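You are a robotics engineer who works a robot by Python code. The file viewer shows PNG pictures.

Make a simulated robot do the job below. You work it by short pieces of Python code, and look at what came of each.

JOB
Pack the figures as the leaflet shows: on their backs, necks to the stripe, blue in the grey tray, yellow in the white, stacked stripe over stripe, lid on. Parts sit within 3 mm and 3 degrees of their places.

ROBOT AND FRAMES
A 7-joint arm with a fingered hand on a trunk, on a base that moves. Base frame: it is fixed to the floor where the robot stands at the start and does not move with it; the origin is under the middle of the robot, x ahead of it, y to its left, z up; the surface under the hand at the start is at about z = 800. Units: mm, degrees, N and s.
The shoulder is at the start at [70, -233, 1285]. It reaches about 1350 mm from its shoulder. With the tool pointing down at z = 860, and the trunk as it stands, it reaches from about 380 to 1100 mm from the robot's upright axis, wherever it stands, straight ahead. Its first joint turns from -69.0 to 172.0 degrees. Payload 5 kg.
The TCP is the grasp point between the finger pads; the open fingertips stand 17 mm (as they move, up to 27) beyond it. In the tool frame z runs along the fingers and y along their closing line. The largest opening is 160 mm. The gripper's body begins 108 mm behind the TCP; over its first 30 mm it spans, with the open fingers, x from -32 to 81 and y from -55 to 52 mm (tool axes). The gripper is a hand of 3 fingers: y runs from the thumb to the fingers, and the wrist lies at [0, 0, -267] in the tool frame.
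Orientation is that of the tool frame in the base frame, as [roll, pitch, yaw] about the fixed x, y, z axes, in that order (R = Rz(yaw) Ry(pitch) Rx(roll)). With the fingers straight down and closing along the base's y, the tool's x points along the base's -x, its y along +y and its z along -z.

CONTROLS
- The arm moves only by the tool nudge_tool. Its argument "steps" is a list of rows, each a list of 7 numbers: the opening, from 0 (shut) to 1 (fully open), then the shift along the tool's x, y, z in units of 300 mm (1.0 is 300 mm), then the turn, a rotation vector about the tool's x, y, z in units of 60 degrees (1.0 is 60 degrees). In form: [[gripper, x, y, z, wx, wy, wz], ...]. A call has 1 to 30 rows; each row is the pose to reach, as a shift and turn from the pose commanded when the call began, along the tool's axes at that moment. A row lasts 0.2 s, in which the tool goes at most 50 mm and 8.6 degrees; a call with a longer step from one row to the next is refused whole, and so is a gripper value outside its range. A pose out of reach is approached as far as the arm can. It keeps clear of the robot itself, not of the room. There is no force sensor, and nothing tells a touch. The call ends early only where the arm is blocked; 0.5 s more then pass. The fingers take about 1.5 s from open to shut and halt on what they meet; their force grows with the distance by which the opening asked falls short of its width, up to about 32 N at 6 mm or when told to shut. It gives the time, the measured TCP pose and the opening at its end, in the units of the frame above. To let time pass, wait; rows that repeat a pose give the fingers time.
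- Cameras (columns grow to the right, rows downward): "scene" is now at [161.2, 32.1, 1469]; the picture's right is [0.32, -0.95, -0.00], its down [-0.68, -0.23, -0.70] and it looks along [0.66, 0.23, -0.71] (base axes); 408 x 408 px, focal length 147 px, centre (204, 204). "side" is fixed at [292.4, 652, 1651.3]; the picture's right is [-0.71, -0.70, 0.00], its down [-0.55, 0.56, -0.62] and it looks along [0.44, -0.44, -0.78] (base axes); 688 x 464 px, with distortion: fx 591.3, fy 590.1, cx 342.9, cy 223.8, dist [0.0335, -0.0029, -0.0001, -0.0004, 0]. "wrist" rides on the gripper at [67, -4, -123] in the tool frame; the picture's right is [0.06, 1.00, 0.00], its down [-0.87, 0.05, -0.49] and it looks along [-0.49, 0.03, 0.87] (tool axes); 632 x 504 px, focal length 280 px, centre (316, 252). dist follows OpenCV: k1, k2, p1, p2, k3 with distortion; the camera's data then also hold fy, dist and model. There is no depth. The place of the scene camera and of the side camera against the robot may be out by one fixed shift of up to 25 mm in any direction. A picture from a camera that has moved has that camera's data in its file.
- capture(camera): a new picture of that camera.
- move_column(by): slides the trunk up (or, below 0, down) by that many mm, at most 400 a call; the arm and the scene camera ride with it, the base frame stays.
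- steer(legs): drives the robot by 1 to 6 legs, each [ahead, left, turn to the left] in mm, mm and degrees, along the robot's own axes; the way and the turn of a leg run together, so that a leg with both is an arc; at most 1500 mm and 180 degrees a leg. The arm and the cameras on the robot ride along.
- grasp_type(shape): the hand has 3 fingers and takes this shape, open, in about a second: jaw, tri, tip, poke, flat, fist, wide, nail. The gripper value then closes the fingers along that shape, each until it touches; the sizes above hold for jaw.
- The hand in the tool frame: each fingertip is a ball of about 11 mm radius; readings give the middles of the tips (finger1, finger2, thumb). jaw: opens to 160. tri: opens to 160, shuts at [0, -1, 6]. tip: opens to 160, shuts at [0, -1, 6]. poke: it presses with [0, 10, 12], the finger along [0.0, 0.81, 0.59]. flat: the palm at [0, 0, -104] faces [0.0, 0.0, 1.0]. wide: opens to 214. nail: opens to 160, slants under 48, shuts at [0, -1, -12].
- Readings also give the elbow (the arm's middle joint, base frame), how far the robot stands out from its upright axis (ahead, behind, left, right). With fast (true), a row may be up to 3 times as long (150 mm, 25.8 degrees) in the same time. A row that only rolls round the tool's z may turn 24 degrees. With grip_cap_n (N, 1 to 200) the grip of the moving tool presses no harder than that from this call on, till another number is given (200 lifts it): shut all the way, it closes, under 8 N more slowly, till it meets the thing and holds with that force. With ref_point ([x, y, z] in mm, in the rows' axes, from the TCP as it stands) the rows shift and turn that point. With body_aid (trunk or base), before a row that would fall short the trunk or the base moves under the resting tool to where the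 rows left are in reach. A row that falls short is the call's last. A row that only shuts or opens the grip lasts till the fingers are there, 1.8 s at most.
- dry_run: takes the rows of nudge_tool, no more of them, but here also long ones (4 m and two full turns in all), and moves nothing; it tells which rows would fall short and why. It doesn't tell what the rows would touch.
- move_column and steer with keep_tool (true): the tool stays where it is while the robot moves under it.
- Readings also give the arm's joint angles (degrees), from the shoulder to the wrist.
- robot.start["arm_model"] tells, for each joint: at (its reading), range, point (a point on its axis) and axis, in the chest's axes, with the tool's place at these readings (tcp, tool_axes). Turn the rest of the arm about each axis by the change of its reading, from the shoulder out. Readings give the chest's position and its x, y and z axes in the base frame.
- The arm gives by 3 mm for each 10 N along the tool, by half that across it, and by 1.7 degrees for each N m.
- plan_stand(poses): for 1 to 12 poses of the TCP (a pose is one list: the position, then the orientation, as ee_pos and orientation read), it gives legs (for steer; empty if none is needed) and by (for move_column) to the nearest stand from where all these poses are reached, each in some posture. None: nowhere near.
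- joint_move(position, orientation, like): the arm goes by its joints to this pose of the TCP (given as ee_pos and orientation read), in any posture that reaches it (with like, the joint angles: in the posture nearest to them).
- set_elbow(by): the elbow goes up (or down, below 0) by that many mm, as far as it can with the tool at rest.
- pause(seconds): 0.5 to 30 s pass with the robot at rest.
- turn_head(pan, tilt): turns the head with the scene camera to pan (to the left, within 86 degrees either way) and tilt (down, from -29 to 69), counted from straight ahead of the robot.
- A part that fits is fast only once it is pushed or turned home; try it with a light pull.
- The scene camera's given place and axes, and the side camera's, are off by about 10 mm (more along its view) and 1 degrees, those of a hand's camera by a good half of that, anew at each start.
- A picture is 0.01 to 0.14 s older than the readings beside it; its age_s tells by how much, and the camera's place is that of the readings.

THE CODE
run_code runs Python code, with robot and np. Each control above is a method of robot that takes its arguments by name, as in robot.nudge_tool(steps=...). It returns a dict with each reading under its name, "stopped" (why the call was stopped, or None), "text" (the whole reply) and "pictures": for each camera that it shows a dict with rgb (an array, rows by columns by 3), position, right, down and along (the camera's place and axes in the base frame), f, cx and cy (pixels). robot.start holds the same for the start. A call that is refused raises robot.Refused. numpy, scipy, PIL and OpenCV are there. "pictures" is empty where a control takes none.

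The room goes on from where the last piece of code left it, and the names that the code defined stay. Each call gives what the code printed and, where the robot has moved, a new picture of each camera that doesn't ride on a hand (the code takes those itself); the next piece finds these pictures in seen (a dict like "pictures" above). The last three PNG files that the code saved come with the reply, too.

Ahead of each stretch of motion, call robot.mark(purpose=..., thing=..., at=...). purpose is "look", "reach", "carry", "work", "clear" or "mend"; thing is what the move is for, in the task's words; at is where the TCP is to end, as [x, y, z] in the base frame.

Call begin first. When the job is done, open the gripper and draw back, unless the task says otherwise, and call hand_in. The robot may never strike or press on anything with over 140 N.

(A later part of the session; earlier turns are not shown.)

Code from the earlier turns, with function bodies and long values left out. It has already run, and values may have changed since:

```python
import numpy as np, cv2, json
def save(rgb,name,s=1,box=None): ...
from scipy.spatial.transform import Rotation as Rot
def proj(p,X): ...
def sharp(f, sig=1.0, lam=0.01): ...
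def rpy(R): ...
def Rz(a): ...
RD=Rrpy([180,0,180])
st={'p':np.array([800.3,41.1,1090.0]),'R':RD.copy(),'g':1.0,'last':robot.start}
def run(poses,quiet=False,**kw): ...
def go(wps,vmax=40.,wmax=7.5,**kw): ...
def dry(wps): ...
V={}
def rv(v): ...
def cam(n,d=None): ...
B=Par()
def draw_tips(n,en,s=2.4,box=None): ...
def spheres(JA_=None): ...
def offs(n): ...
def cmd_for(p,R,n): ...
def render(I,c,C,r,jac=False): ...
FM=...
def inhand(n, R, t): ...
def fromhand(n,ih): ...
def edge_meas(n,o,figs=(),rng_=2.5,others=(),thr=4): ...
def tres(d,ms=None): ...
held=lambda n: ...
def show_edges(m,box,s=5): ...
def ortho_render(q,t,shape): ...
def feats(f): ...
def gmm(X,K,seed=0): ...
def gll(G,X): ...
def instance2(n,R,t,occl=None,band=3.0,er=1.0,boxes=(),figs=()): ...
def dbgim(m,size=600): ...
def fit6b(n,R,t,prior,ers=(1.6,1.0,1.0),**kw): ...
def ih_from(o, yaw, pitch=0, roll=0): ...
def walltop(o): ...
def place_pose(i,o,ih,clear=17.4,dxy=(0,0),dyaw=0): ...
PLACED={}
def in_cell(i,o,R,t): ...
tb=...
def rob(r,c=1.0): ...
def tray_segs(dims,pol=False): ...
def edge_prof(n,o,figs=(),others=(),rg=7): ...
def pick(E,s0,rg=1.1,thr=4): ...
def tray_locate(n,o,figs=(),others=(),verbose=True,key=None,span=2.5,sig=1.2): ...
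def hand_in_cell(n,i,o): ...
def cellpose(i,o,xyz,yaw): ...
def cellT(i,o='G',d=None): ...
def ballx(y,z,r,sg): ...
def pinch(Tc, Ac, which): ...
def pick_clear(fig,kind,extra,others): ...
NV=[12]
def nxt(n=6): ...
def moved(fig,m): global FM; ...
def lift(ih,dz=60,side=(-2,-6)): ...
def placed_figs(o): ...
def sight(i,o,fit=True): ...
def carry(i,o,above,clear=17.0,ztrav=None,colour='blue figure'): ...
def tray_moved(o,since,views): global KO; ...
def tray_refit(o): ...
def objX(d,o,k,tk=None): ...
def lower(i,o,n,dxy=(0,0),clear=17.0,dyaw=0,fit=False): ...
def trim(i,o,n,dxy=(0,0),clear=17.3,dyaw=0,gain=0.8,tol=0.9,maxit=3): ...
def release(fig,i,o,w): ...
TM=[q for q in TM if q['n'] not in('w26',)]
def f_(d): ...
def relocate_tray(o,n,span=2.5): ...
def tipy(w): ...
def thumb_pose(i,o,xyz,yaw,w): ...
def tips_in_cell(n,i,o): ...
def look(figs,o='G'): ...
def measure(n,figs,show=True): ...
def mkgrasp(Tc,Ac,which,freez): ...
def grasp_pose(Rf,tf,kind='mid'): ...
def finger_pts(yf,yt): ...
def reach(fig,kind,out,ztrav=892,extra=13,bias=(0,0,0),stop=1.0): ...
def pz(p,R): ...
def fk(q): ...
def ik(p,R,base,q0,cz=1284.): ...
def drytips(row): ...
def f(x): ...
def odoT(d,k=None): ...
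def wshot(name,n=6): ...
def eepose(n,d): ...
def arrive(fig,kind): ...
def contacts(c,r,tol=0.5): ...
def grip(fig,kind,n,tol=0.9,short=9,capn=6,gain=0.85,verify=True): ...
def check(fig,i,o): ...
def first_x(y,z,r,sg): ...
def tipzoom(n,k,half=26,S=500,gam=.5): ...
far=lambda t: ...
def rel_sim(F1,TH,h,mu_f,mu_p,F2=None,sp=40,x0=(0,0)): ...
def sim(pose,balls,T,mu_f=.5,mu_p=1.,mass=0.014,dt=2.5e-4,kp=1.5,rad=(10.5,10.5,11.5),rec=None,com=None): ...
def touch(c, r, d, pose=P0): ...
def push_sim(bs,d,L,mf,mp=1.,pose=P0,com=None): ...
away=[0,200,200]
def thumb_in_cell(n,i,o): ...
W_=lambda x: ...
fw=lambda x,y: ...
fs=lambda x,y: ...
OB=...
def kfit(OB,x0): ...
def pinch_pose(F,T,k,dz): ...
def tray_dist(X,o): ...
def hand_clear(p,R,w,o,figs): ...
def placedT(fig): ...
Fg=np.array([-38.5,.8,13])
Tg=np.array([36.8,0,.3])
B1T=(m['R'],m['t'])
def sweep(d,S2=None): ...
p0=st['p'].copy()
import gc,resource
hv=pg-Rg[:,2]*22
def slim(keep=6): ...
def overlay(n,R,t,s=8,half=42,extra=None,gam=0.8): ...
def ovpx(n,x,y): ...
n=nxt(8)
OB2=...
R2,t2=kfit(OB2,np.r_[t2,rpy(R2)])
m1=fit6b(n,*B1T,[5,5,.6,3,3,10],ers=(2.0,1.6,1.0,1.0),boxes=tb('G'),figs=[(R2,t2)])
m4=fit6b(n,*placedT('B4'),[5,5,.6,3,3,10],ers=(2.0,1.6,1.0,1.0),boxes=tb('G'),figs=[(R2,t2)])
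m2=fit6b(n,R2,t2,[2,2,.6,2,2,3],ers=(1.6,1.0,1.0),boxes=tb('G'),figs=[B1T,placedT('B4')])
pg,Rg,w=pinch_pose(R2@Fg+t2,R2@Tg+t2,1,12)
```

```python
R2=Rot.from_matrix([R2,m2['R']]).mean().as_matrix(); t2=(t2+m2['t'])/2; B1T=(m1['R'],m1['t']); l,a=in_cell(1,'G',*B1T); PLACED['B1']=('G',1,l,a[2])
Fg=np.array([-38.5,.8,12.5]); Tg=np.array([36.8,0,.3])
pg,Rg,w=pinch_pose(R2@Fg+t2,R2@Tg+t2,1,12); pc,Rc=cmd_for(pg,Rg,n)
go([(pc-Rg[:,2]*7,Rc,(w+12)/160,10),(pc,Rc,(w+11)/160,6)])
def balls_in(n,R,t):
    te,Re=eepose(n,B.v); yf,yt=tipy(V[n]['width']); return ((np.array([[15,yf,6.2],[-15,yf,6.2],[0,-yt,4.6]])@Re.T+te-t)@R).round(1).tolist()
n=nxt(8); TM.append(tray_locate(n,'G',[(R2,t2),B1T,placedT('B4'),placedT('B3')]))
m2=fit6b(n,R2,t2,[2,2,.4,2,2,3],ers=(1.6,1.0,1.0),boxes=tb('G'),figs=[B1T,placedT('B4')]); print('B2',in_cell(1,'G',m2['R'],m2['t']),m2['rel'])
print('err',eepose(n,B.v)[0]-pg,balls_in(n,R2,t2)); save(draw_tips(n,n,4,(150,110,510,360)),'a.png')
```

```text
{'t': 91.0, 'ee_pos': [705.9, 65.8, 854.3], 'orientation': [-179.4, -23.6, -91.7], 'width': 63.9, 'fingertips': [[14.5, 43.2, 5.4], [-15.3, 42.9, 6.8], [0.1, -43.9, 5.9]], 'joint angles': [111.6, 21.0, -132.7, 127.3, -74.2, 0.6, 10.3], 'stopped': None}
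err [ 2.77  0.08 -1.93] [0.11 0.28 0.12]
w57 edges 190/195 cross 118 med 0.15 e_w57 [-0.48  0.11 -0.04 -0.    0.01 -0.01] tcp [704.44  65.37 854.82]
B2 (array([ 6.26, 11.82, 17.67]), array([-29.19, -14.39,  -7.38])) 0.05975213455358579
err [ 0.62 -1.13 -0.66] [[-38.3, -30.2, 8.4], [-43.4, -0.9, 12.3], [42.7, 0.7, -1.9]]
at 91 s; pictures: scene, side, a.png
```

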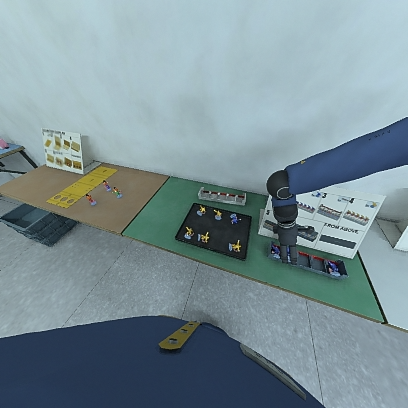

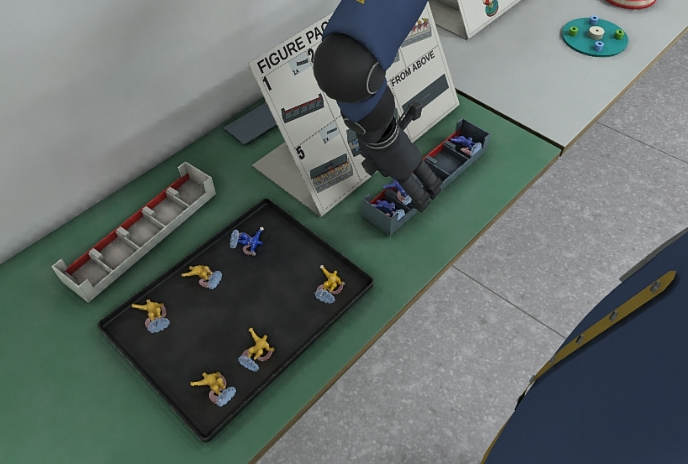

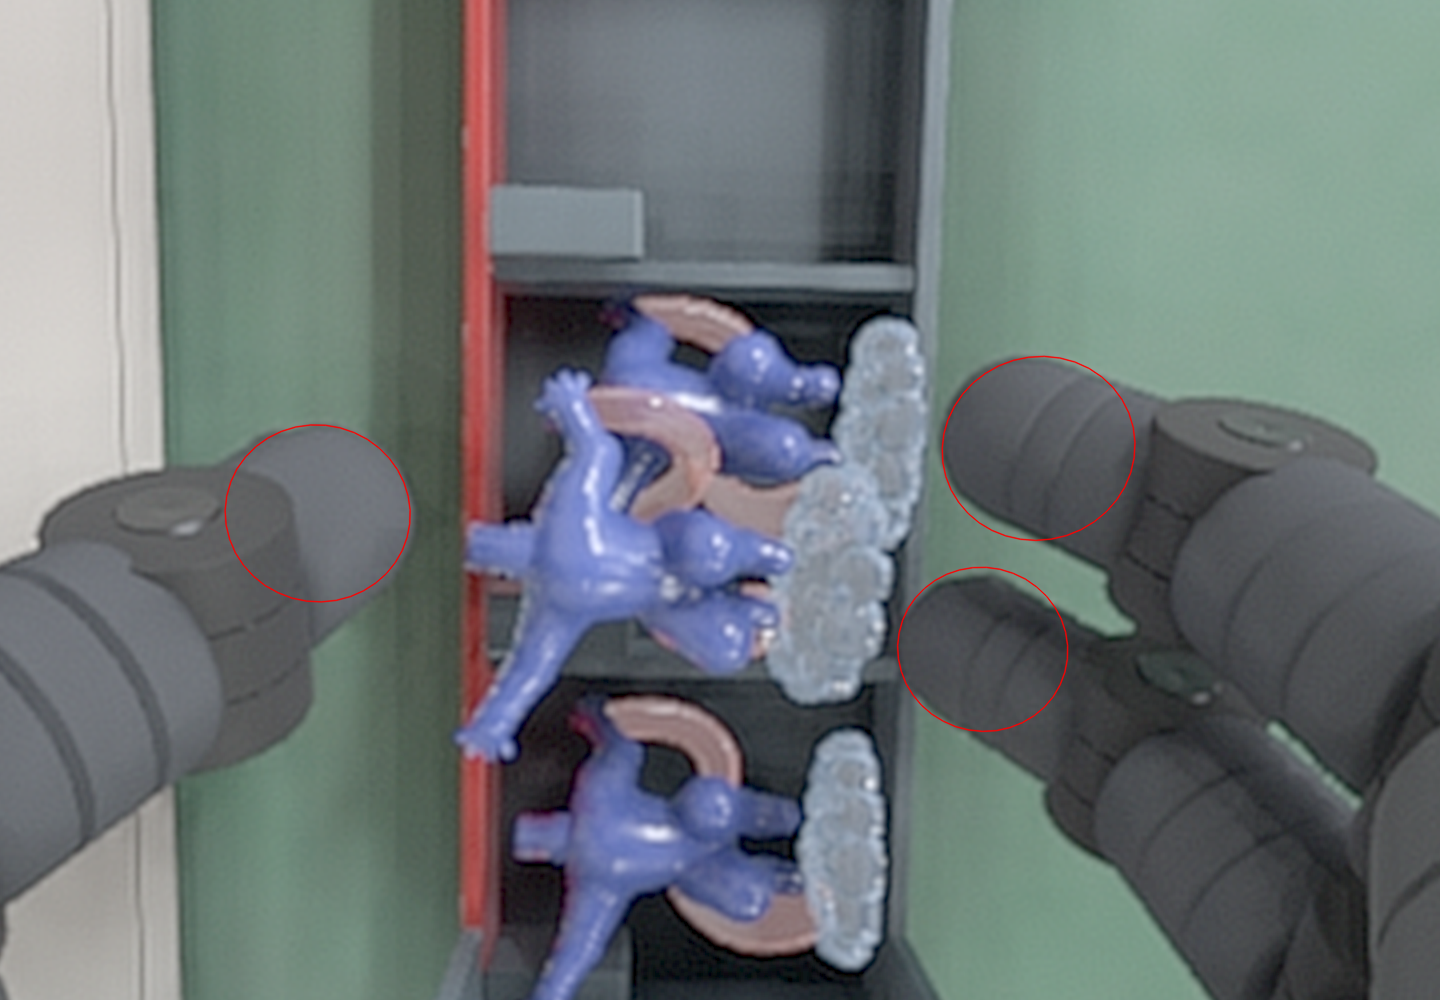

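```python
run([(st['p']+[-.4,1.1,.9],st['R'],(w+6)/160)],quiet=True)
n=nxt(6); TM.append(tray_locate(n,'G',[(R2,t2),B1T,placedT('B4'),placedT('B3')])); err=eepose(n,B.v)[0]-pg; print('err',err,balls_in(n,R2,t2))
if np.abs(err[1:]).max()<0.9:
    run([(st['p'].copy(),st['R'].copy(),(w-8)/160)],grip_cap_n=3)
    n=nxt(8); TM.append(tray_locate(n,'G',[(R2,t2),B1T,placedT('B4'),placedT('B3')]))
    m2=fit6b(n,R2,t2,[2,2,.6,4,4,4],ers=(1.6,1.0,1.0),boxes=tb('G'),figs=[B1T,placedT('B4')]); print('B2',in_cell(1,'G',m2['R'],m2['t']),m2['rel'],balls_in(n,m2['R'],m2['t']))
save(draw_tips(n,n,4,(150,110,510,360)),'a.png')
```

```text
w58 edges 189/191 cross 118 med 0.17 e_w58 [-0.42  0.57  0.31  0.01  0.01 -0.02] tcp [704.3   67.31 856.41]
err [0.48 0.81 0.93] [[-35.4, -28.8, 10.3], [-40.5, 0.5, 14.1], [39.9, 0.9, 1.0]]
at 92 s; pictures: scene, side, a.png
```

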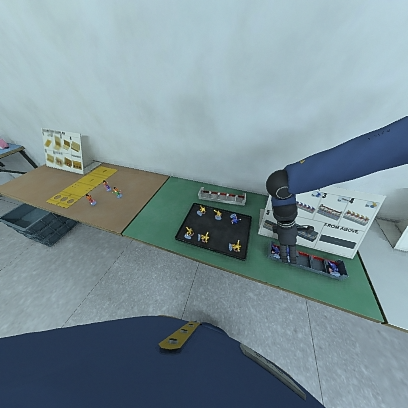

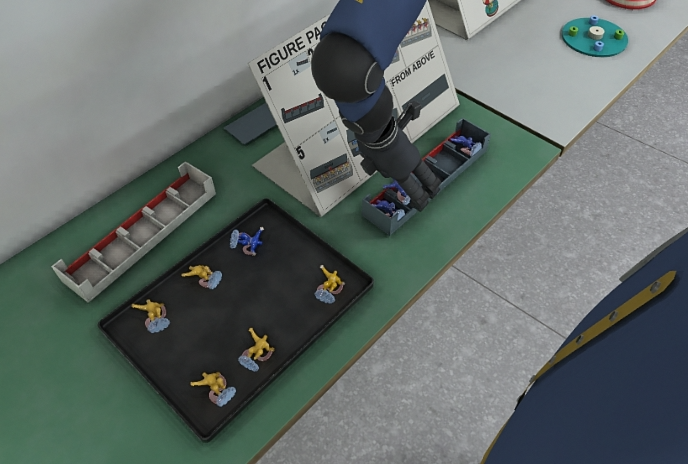

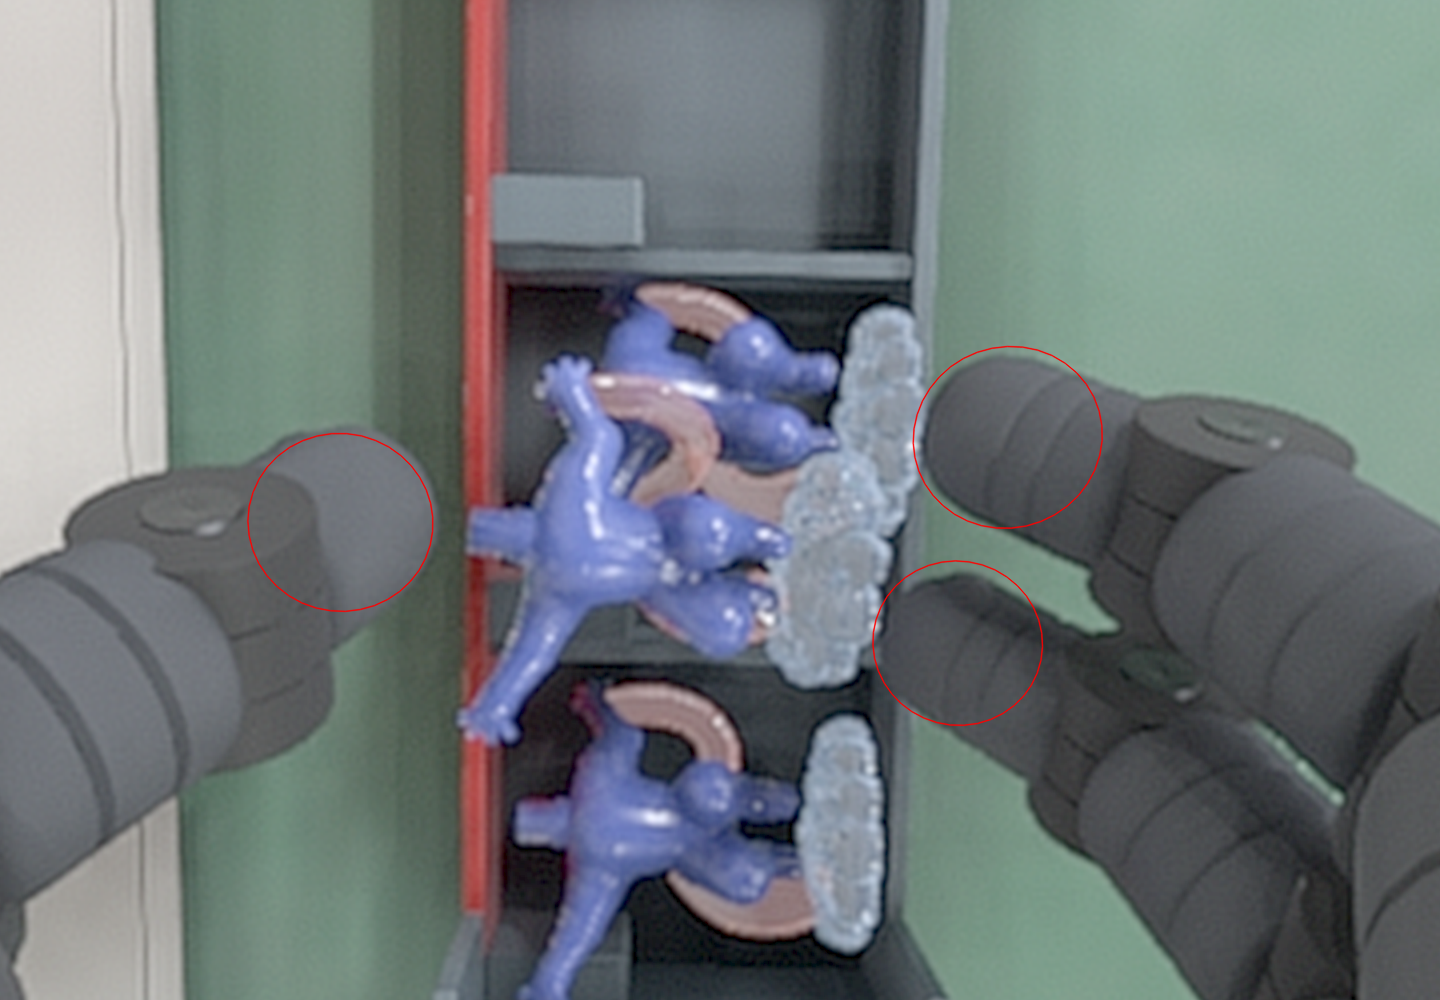

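```python
p1=st['p']+[-.1,-.35,-.65]
run([(p1,st['R'].copy(),st['g']),(p1,st['R'].copy(),(w-8)/160)],grip_cap_n=3)
n=nxt(8); TM.append(tray_locate(n,'G',[(R2,t2),B1T,placedT('B4'),placedT('B3')]))
m2=fit6b(n,R2,t2,[2,2,.6,4,4,4],ers=(1.6,1.0,1.0),boxes=tb('G'),figs=[B1T,placedT('B4')]); print('B2',in_cell(1,'G',m2['R'],m2['t']),m2['rel'],balls_in(n,m2['R'],m2['t']),'err',eepose(n,B.v)[0]-pg)
save(draw_tips(n,n,4,(150,110,510,360)),'a.png')
```

```text
{'t': 92.7, 'ee_pos': [704.6, 66.6, 855.9], 'orientation': [-179.4, -23.7, -91.8], 'width': 48.4, 'fingertips': [[15.1, 32.8, 6.0], [-15.1, 35.5, 5.5], [0.0, -35.9, 4.9]], 'joint angles': [111.7, 20.9, -132.6, 127.3, -74.3, 0.7, 10.5], 'stopped': None}
err [ 1.97  0.13 -0.58] [0.01 0.29 0.02]
w59 edges 185/189 cross 118 med 0.18 e_w59 [-0.04  0.15 -0.27  0.    0.    0.01] tcp [703.98  66.63 855.78]
B2 (array([ 6.38, 11.94, 17.81]), array([-29.62, -12.94,  -8.65])) 0.06205270963539533 [[-30.8, -29.1, 7.5], [-36.4, 0.1, 11.4], [35.1, -0.2, 2.0]] err [0.16 0.13 0.3 ]
at 93 s; pictures: scene, side, a.png
```

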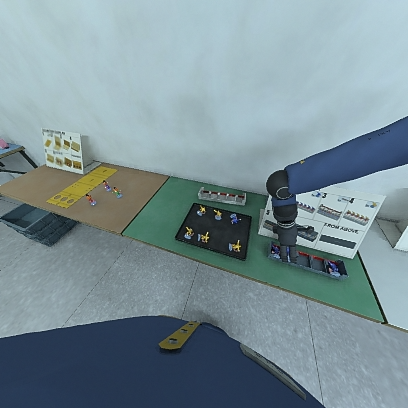

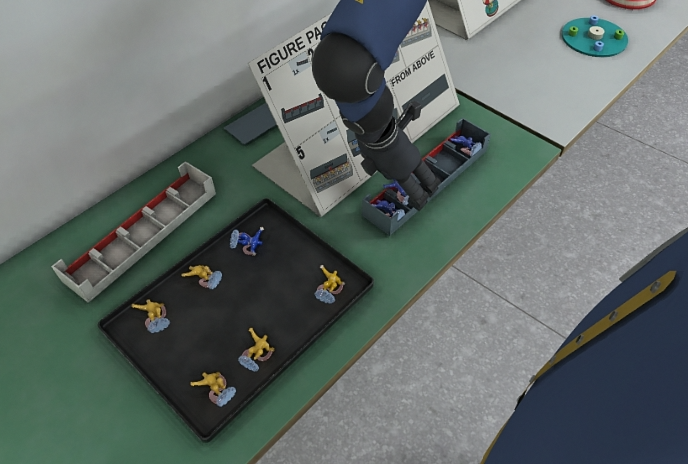

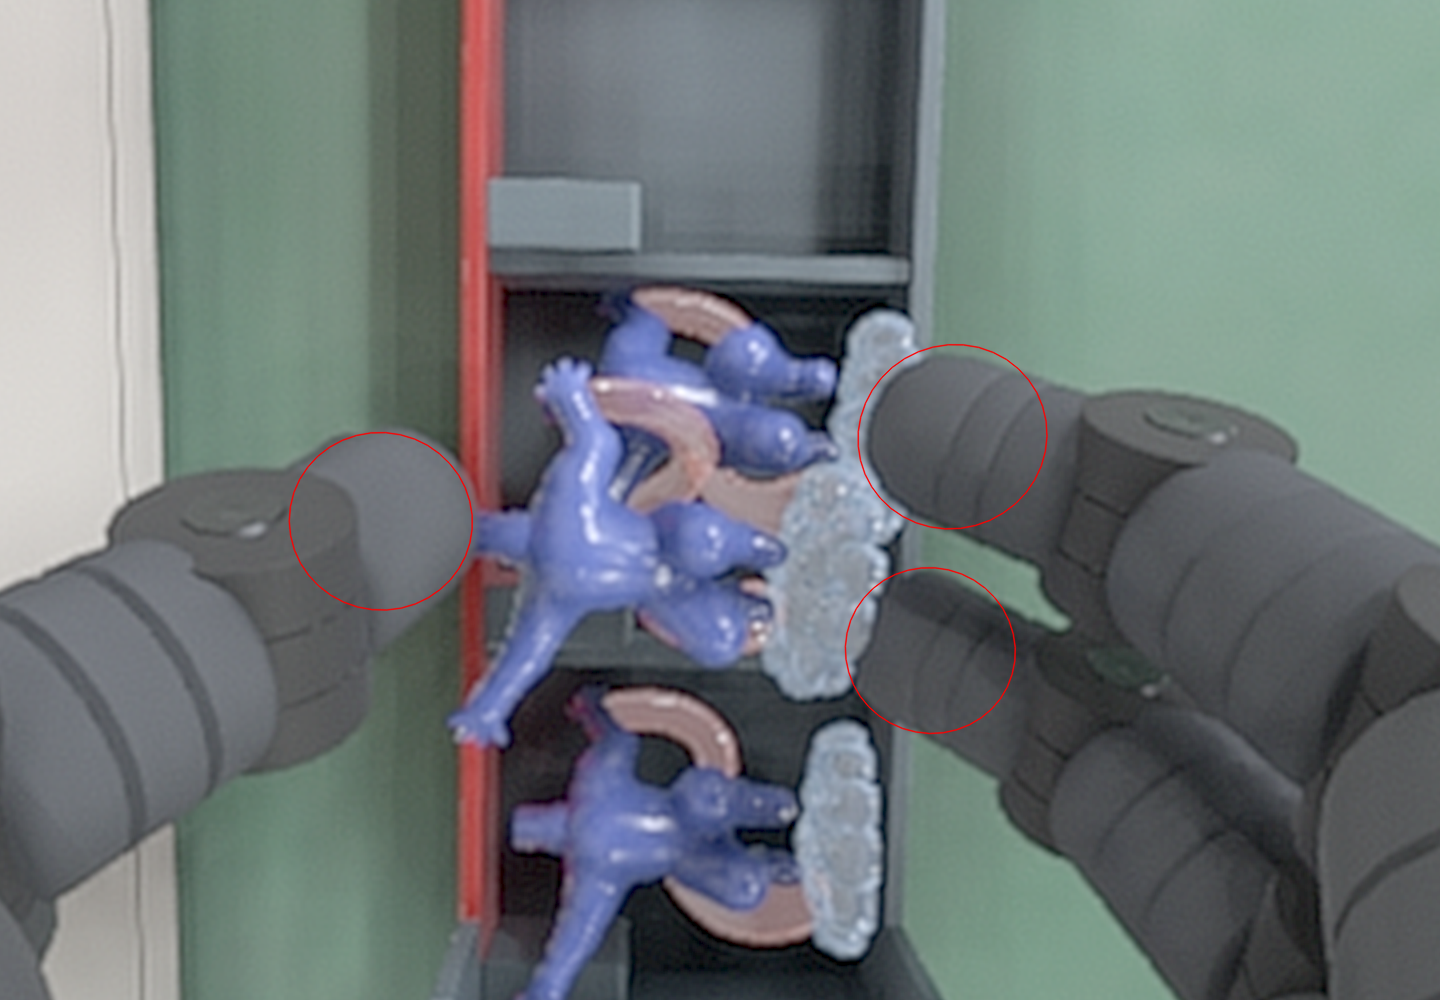

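```python
IH=inhand(n,m2['R']@rv([0,-.6,0]),m2['t'])
def min_clear(i,o,ih,w,dxy=(0,0),margin=0.3,dyaw=0):
    for c in np.arange(14,35,.25):
        ph,Rh=place_pose(i,o,ih,c,dxy,dyaw)
        if all(min(hand_clear(ph,Rh,ww,o,{})['tray'])>=margin for ww in(w-4,w,w+5,w+11)): return c
cl=min_clear(3,'G',IH,48.4,(1,0)); ph,Rh=place_pose(3,'G',IH,cl,(1,0)); print(cl,ph,rpy(Rh@RD.T),hand_clear(ph,Rh,48.4,'G',{'B3':placedT('B3')}))
robot.mark(purpose='carry',thing='blue figure',at=ph.round(1).tolist())
p0=st['p'].copy(); up=np.array([0,.3,.95])
wps=[(p0+up*10,None,None,8),(p0+up*33,None,None,20),(np.r_[ph[0],p0[1]-45,p0[2]+30],Rot.from_matrix([st['R'],Rh]).mean().as_matrix(),None,30),(ph+[0,8,32],Rh,None,30),(ph+[0,0,16],Rh,None,15)]
dry(wps); go(wps)
n=nxt(); TM.append(tray_locate(n,'G',held(n)+placed_figs('G')))
m=fit6b(n,*fromhand(n,IH),[5,5,1,10,5,10],ers=(2.0,1.6,1.0,1.0),boxes=tb('G'),figs=placed_figs('G')); print(in_cell(3,'G',m['R'],m['t']),m['rel'],balls_in(n,m['R'],m['t']))
save(overlay(n,m['R'],m['t'],s=14,half=55),'a.png')
```

```text
21.5 [703.84 -70.19 845.98] [  8.01  -7.54 101.37] {'tray': [2.9, 7.4, 0.4], 'B3': [7.6, 35.5, 24.1]}
every row is in reach
fingertips at the last pose, as now bent (base frame): [[674.0, -92.0, 858.0], [666.0, -63.0, 862.0], [738.0, -62.0, 851.0]]
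{'t': 95.1, 'ee_pos': [706.9, -70.2, 861.6], 'orientation': [172.1, 7.7, -78.7], 'width': 47.8, 'fingertips': [[14.6, 32.5, 6.0], [-15.1, 35.5, 5.5], [0.0, -35.9, 4.9]], 'joint angles': [115.6, 58.3, -133.3, 122.3, -65.0, 10.9, -42.0], 'stopped': None}
err [ 3.06 -0.01 -0.38] [ 0.17 -0.07 -0.08]
w60 edges 207/213 cross 139 med 0.40 e_w60 [-0.08  0.71 -0.32 -0.01  0.   -0.01] tcp [706.57 -69.96 861.47]
(array([ 4.39, -1.74, 25.26]), array([ 0.22,  0.34, -0.35])) 0.045907794238022076 [[-30.2, -29.5, 8.3], [-36.0, -0.3, 12.1], [34.9, -0.5, 2.6]]
at 95 s; pictures: scene, side, a.png
```

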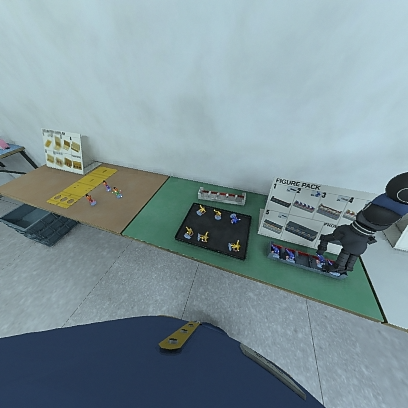

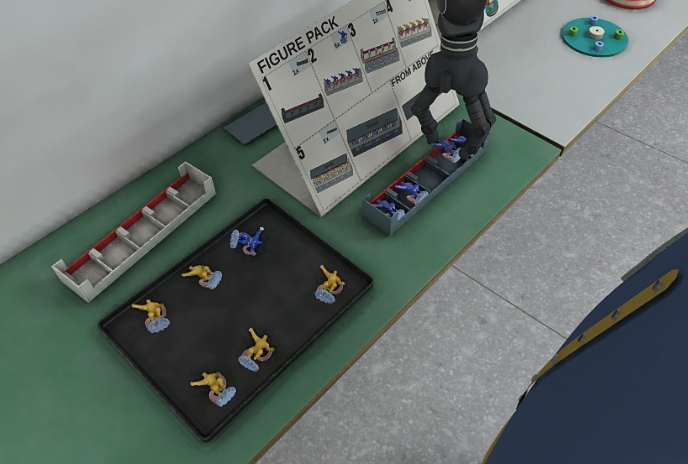

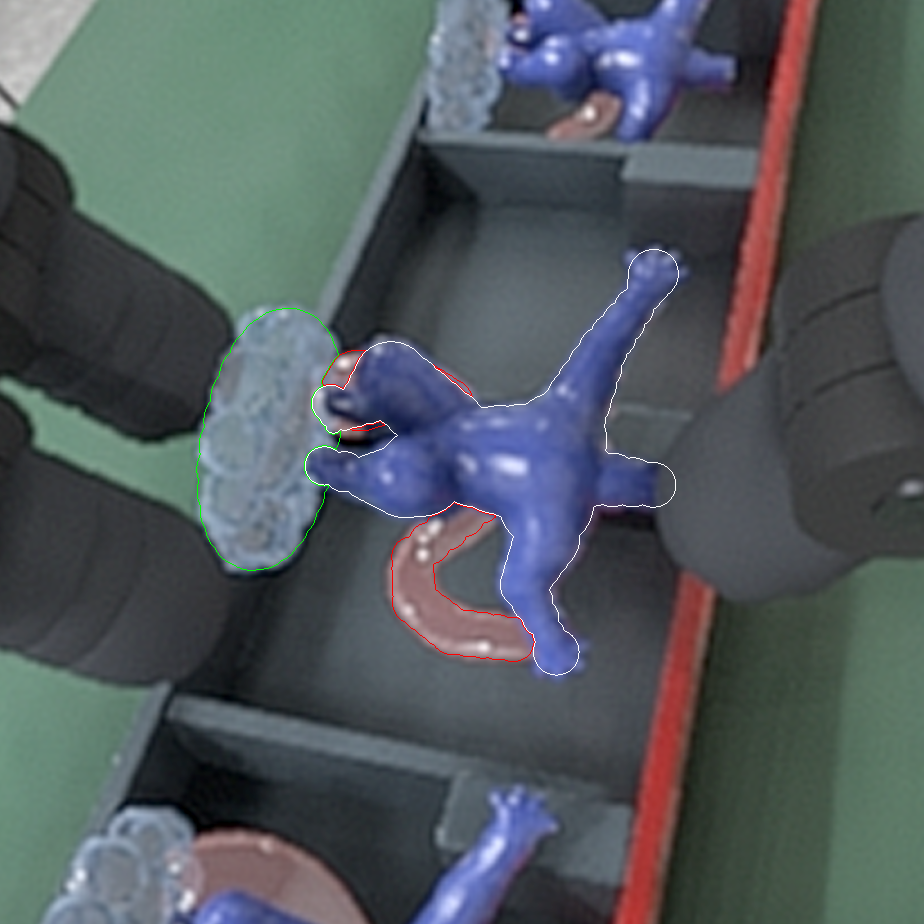

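```python
def rel_sim2(ih,i,o,bs,h,mf,mp,x0=(0.7,-2.3),sp=40):
    u=ih[0].T@np.array([0,1.,0]); bs=np.array(bs,float); o_=np.r_[x0,h]; sg=np.array([1,1,-1])[:,None]
    def b(t): return bs+sg*u*min(max(0,t-.15)*sp,6)+o_
    e,Fm,rec=sim((np.eye(3),o_),b,.8,mf,mp,rec=.14); return rec[1,1:].round(1),e.round(1)
for mf,mp in((1,.6),(1,1),(.6,.6)): print(rel_sim2(IH,3,'G',[[-30,-29.5,8.3],[-37.6,0,12],[35.9,-.3,2.]],10,mf,mp))
IH=inhand(n,Rz(rpy(m['R'])[2]),(m['t']+fromhand(n,IH)[1])/2)
n,m=lower(3,'G',n,dxy=(0.3,0),clear=22.0,fit=True); print(tips_in_cell(n,3,'G'),hand_clear(*eepose(n,B.v),48.4,'G',{}))
```

```text
(array([ 0.9, -2.3,  9.8, -0.6,  0.3,  0.1]), array([ 0.4, -3.2, -0.3,  0.1, -0. , -1. ]))
(array([ 0.9, -2.3,  9.8, -0.6,  0.3,  0.1]), array([ 1.9, -2.7, -0.3,  0.1, -0. ,  0.4]))
(array([ 0.9, -2.3,  9.8, -0.6,  0.3,  0.1]), array([ 0. , -3.6, -0.3,  0.1, -0. , -0.3]))
{'t': 97.0, 'ee_pos': [702.0, -71.3, 847.3], 'orientation': [172.1, 7.6, -78.3], 'width': 47.8, 'fingertips': [[14.6, 32.5, 6.0], [-15.1, 35.5, 5.5], [0.0, -35.9, 4.9]], 'joint angles': [110.0, 60.2, -127.4, 122.3, -68.0, 8.7, -43.1], 'stopped': None}
err [ 1.54 -0.69  0.32] [ 0.08 -0.09 -0.03]
w61 edges 216/226 cross 146 med 0.47 e_w61 [-0.21  1.48 -0.2  -0.03  0.    0.  ] tcp [701.44 -69.89 847.52]
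held in cell [-0.75 -1.8  11.65] [-0.04 -0.01  0.06] tcp above wall 23.0
  fit (array([ 1.22, -8.62, 11.46]), array([  7.35,  -8.41, 101.18])) rel 0.045
[[-29.1, -30.4, 19.6], [-37.6, -2.2, 24.5], [34.5, -1.9, 13.4]] {'tray': [4.4, 9.7, 1.6]}
at 97 s; pictures: scene, side, a.png
```

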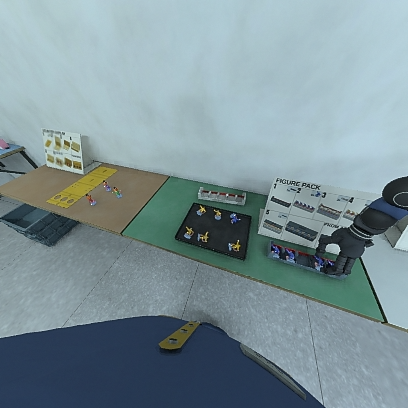

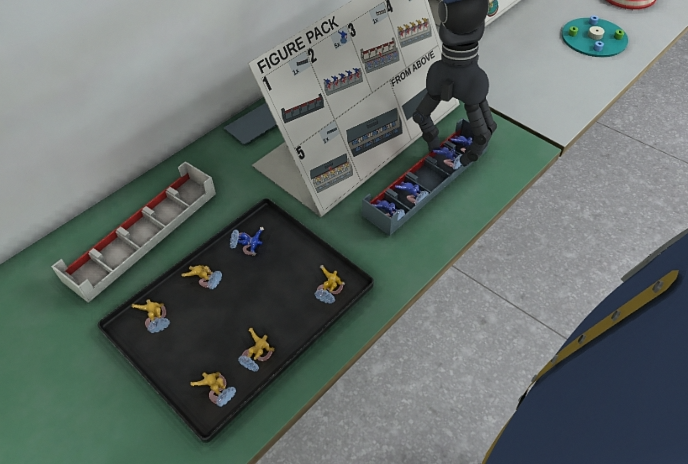

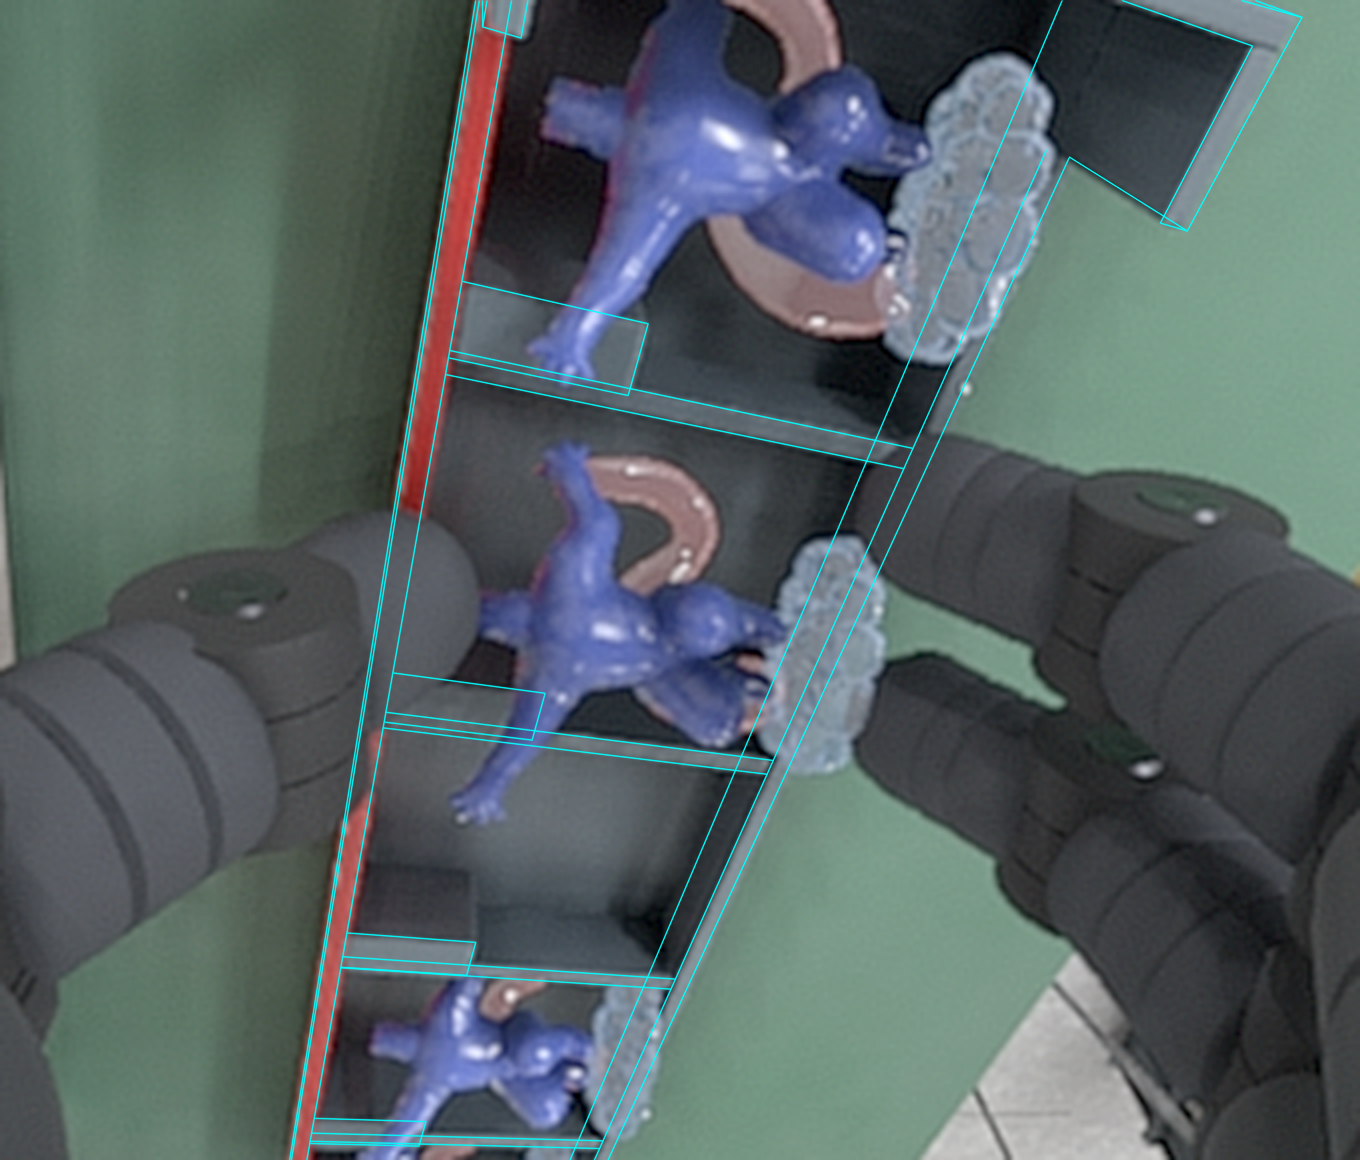

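```python
run([(st['p']+[1.4,0,-.6],st['R'].copy(),st['g'])],quiet=True); n,_=sight(3,'G',False); print(hand_clear(*eepose(n,B.v),48.4,'G',{}))
l,a=in_cell(3,'G',*fromhand(n,IH))
if abs(l[0]-1.1)<1.1 and abs(l[1]+2.1)<1.1 and l[2]>9.6:
    n,m=release('B2',3,'G',61)
```

```text
w62 edges 221/231 cross 151 med 0.41 e_w62 [-0.67  1.6  -0.32 -0.05  0.01 -0.01] tcp [702.93 -70.37 846.54]
held in cell [ 0.7  -2.29 10.69] [0.04 0.07 0.17] tcp above wall 22.1
{'tray': [3.4, 8.2, 0.9]}
{'t': 98.8, 'ee_pos': [703.2, -72.3, 845.5], 'orientation': [172.1, 7.6, -78.3], 'width': 61.2, 'fingertips': [[14.8, 40.3, 5.7], [-15.2, 41.3, 6.1], [0.3, -42.8, 4.9]], 'joint angles': [109.9, 60.1, -127.4, 121.9, -67.9, 8.7, -43.3], 'stopped': None}
err [ 1.34 -1.69 -0.88] [ 0.08 -0.09 -0.03]
w63 edges 239/246 cross 159 med 0.41 e_w63 [-0.28  0.76  0.08 -0.01  0.   -0.  ] tcp [702.92 -70.63 845.79]
LIES [ 0.07 -3.35 -0.28] [1.28 2.46 1.54] rel 0.040 hand (array([  2.01, -10.75,  21.32]), array([  7.94,  -7.59, 101.24]))
at 99 s; pictures: scene, side, a.png, b.png
```

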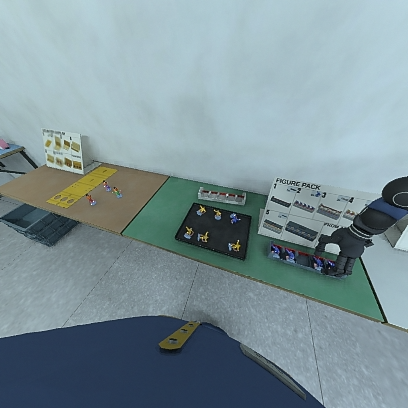

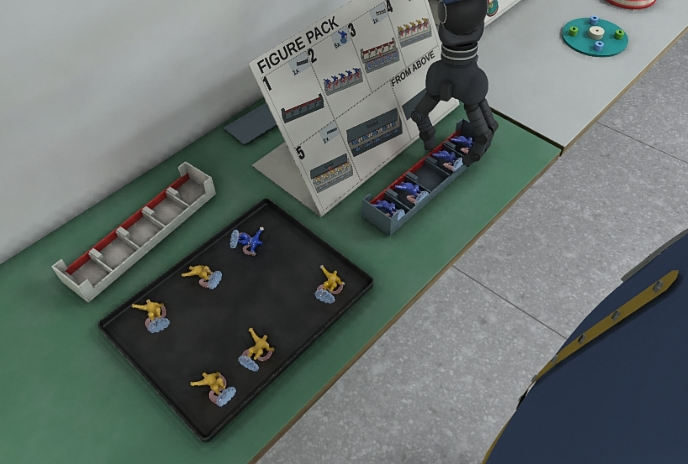

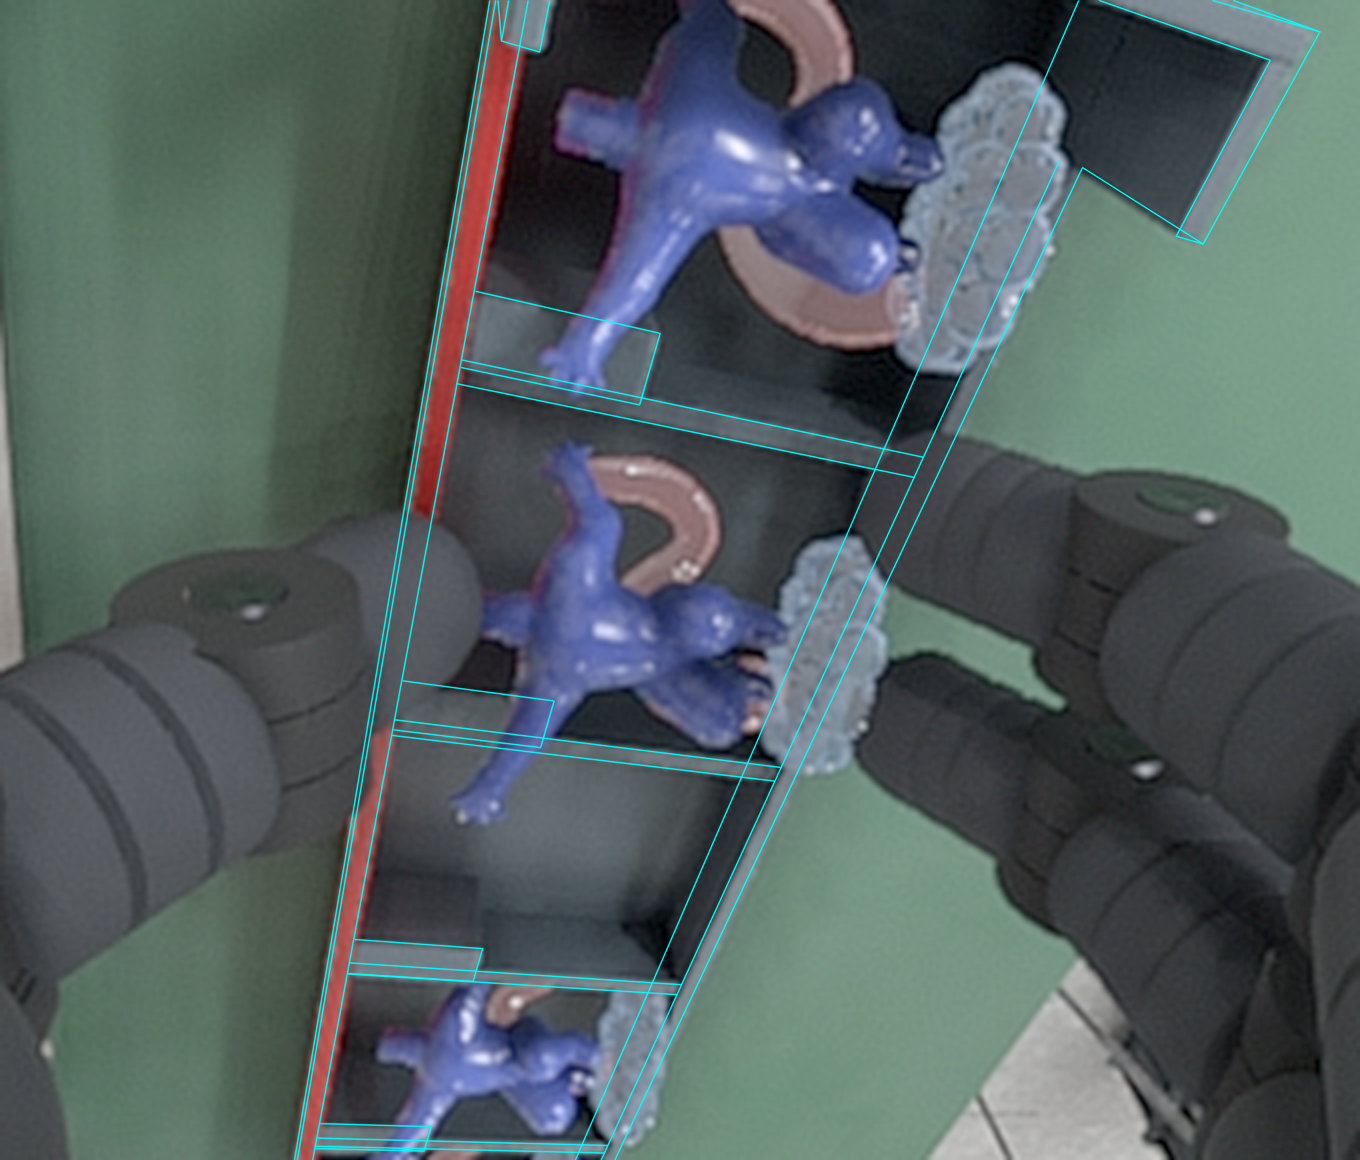

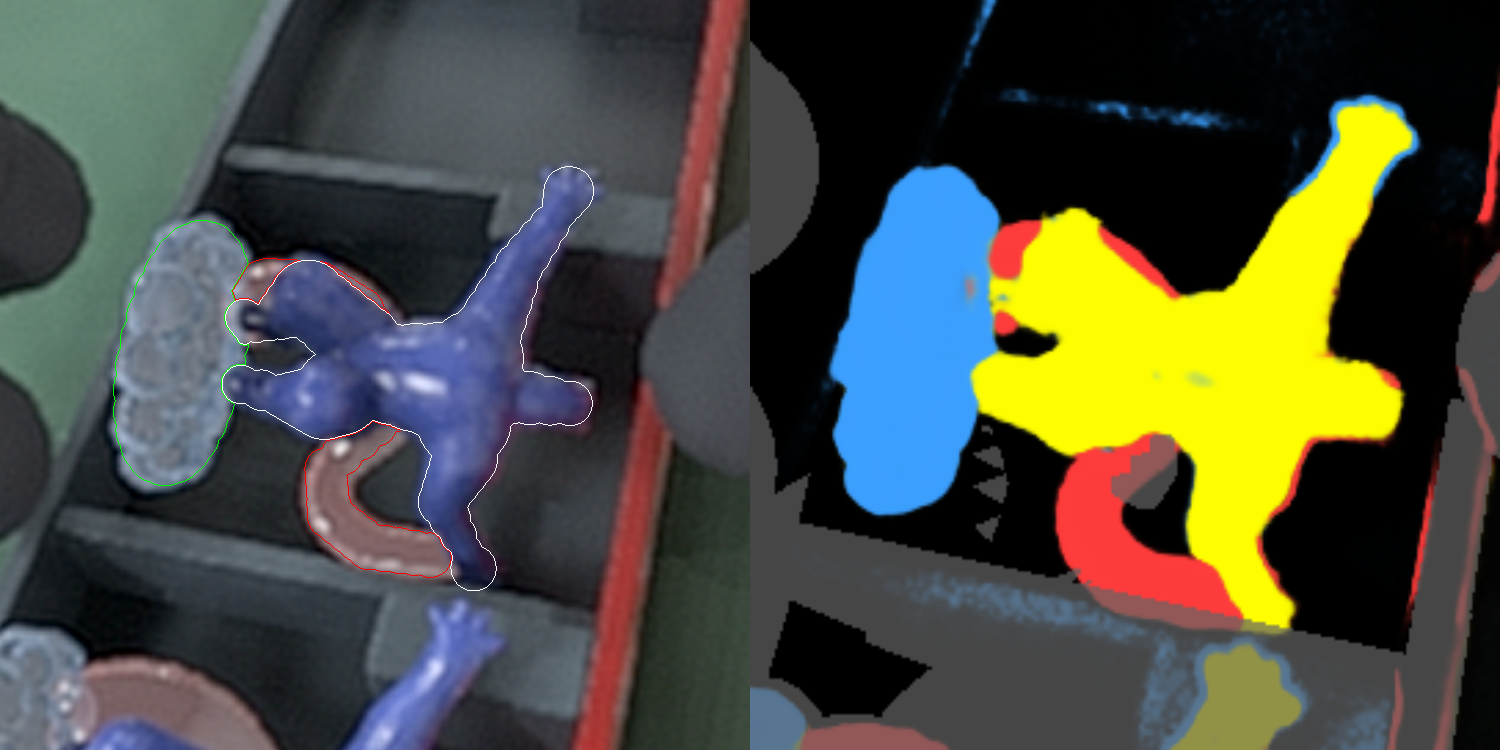

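```python
old='G_39'; B.add(old,B.v['G'].copy())
for q in TM:
    if q['obj']=='G' and int(q['n'][1:])<40: q['obj']=old
B.pr['G']=(B.v['G'].copy(),np.array([5,5,.3,2.])); tray_refit('G')
measure(n,['B1','B2','B3'])
def path_sim(pose,pts,mf,mp,k=2,speed=20,com=None,hold=.25):
    pts=np.array(pts,float); seg=np.linalg.norm(np.diff(pts[:,k] if pts.ndim==3 else pts,axis=0),axis=1); T=np.r_[0,np.cumsum(seg)]/speed
    if pts.ndim==2:
        P=np.tile(np.array(away,float),(len(pts),3,1)); P[:,k]=pts; pts=P
    def b(t):
        j=min(np.searchsorted(T,t,'right')-1,len(T)-2); u=min(1,(t-T[j])/(T[j+1]-T[j])); return pts[j]*(1-u)+pts[j+1]*u
    e,Fm,_=sim(pose,b,T[-1]+hold,mf,mp,com=com); return e,Fm
mk=lambda x,y,a:(Rz(a),np.array([x,y,-.3]))
for mf in(.3,.6,1.):
    for mp in(.4,.7,1.):
        e1,_=path_sim(mk(2.9,2.1,4.3),[[24.5,38.9,19],[24.77,32.11,19.24],[22.51,30.9,19.7]][:2],mf,mp)
        e2,_=path_sim(mk(1.62,-.94,-1.07),[[24.8,32.6,19.24],[24.77,32.3,19.24],[22.51,31.0,19.7]],mf,mp)
        e3,_=path_sim(mk(.85,-2.1,-2.7),[[35.43,15.29,16.51],[31.86,15.86,16.63]],mf,mp)
        print(mf,mp,e1[[0,1,3,5]].round(1),e2[[0,1,3,5]].round(1),e3[[0,1,3,5]].round(1))
print('seen',[1.62,-.94,-1.07],[.85,-2.1,-2.7],[.6,-1.4,0])
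```

```text
G [700.63  -3.03 806.2    0.45] [0.12 0.12 0.12 0.03]
B1 LIES [-2.99 -6.33  0.  ] [ 0.31  0.35 -3.86] rel 0.024
B2 LIES [ 0.04 -3.34 -0.25] [1.24 2.49 1.57] rel 0.040
B3 LIES [ 0.6  -1.77  0.57] [0.26 1.24 0.49] rel 0.043
0.3 0.4 [ 2.  -1.3  0.1 -2.3] [ 1.5 -2.   0.2 -3.6] [ 0.3 -1.4  0.1  0.4]
0.3 0.7 [ 1.2 -1.4  0.1 -0.8] [ 0.3 -2.3  0.2 -2.2] [ 0.  -1.8  0.1  0.2]
0.3 1.0 [ 1.1 -1.5  0.1 -0.7] [-0.5 -2.5  0.1 -0.8] [-0.5 -2.3  0.1 -0.6]
0.6 0.4 [ 2.8 -1.2  0.2 -3.2] [ 1.5 -2.   0.2 -3.6] [ 0.7 -0.7 -1.2  0. ]
0.6 0.7 [ 1.1 -1.4  0.4 -0.5] [-0.4 -2.5  0.6 -0.8] [ 0.1 -1.6  0.1 -0. ]
0.6 1.0 [ 1.1 -1.4  0.4 -0.4] [-0.4 -2.5  0.6 -0.8] [-0.6 -2.4  0.1 -0.9]
1.0 0.4 [ 2.6 -1.4  1.1 -2.9] [ 1.4 -2.2  1.1 -3.4] [ 0.7 -0.5 -3.6 -1.3]
1.0 0.7 [ 1.3 -1.3  0.5 -0.4] [-0.3 -2.4  0.7 -0.7] [ 0.3 -1.2  0.1  0.3]
1.0 1.0 [ 1.3 -1.3  0.5 -0.4] [-0.3 -2.4  0.7 -0.7] [-0.5 -2.3  0.3 -0.9]
seen [1.62, -0.94, -1.07] [0.85, -2.1, -2.7] [0.6, -1.4, 0]
at 99 s; pictures: b.png
```

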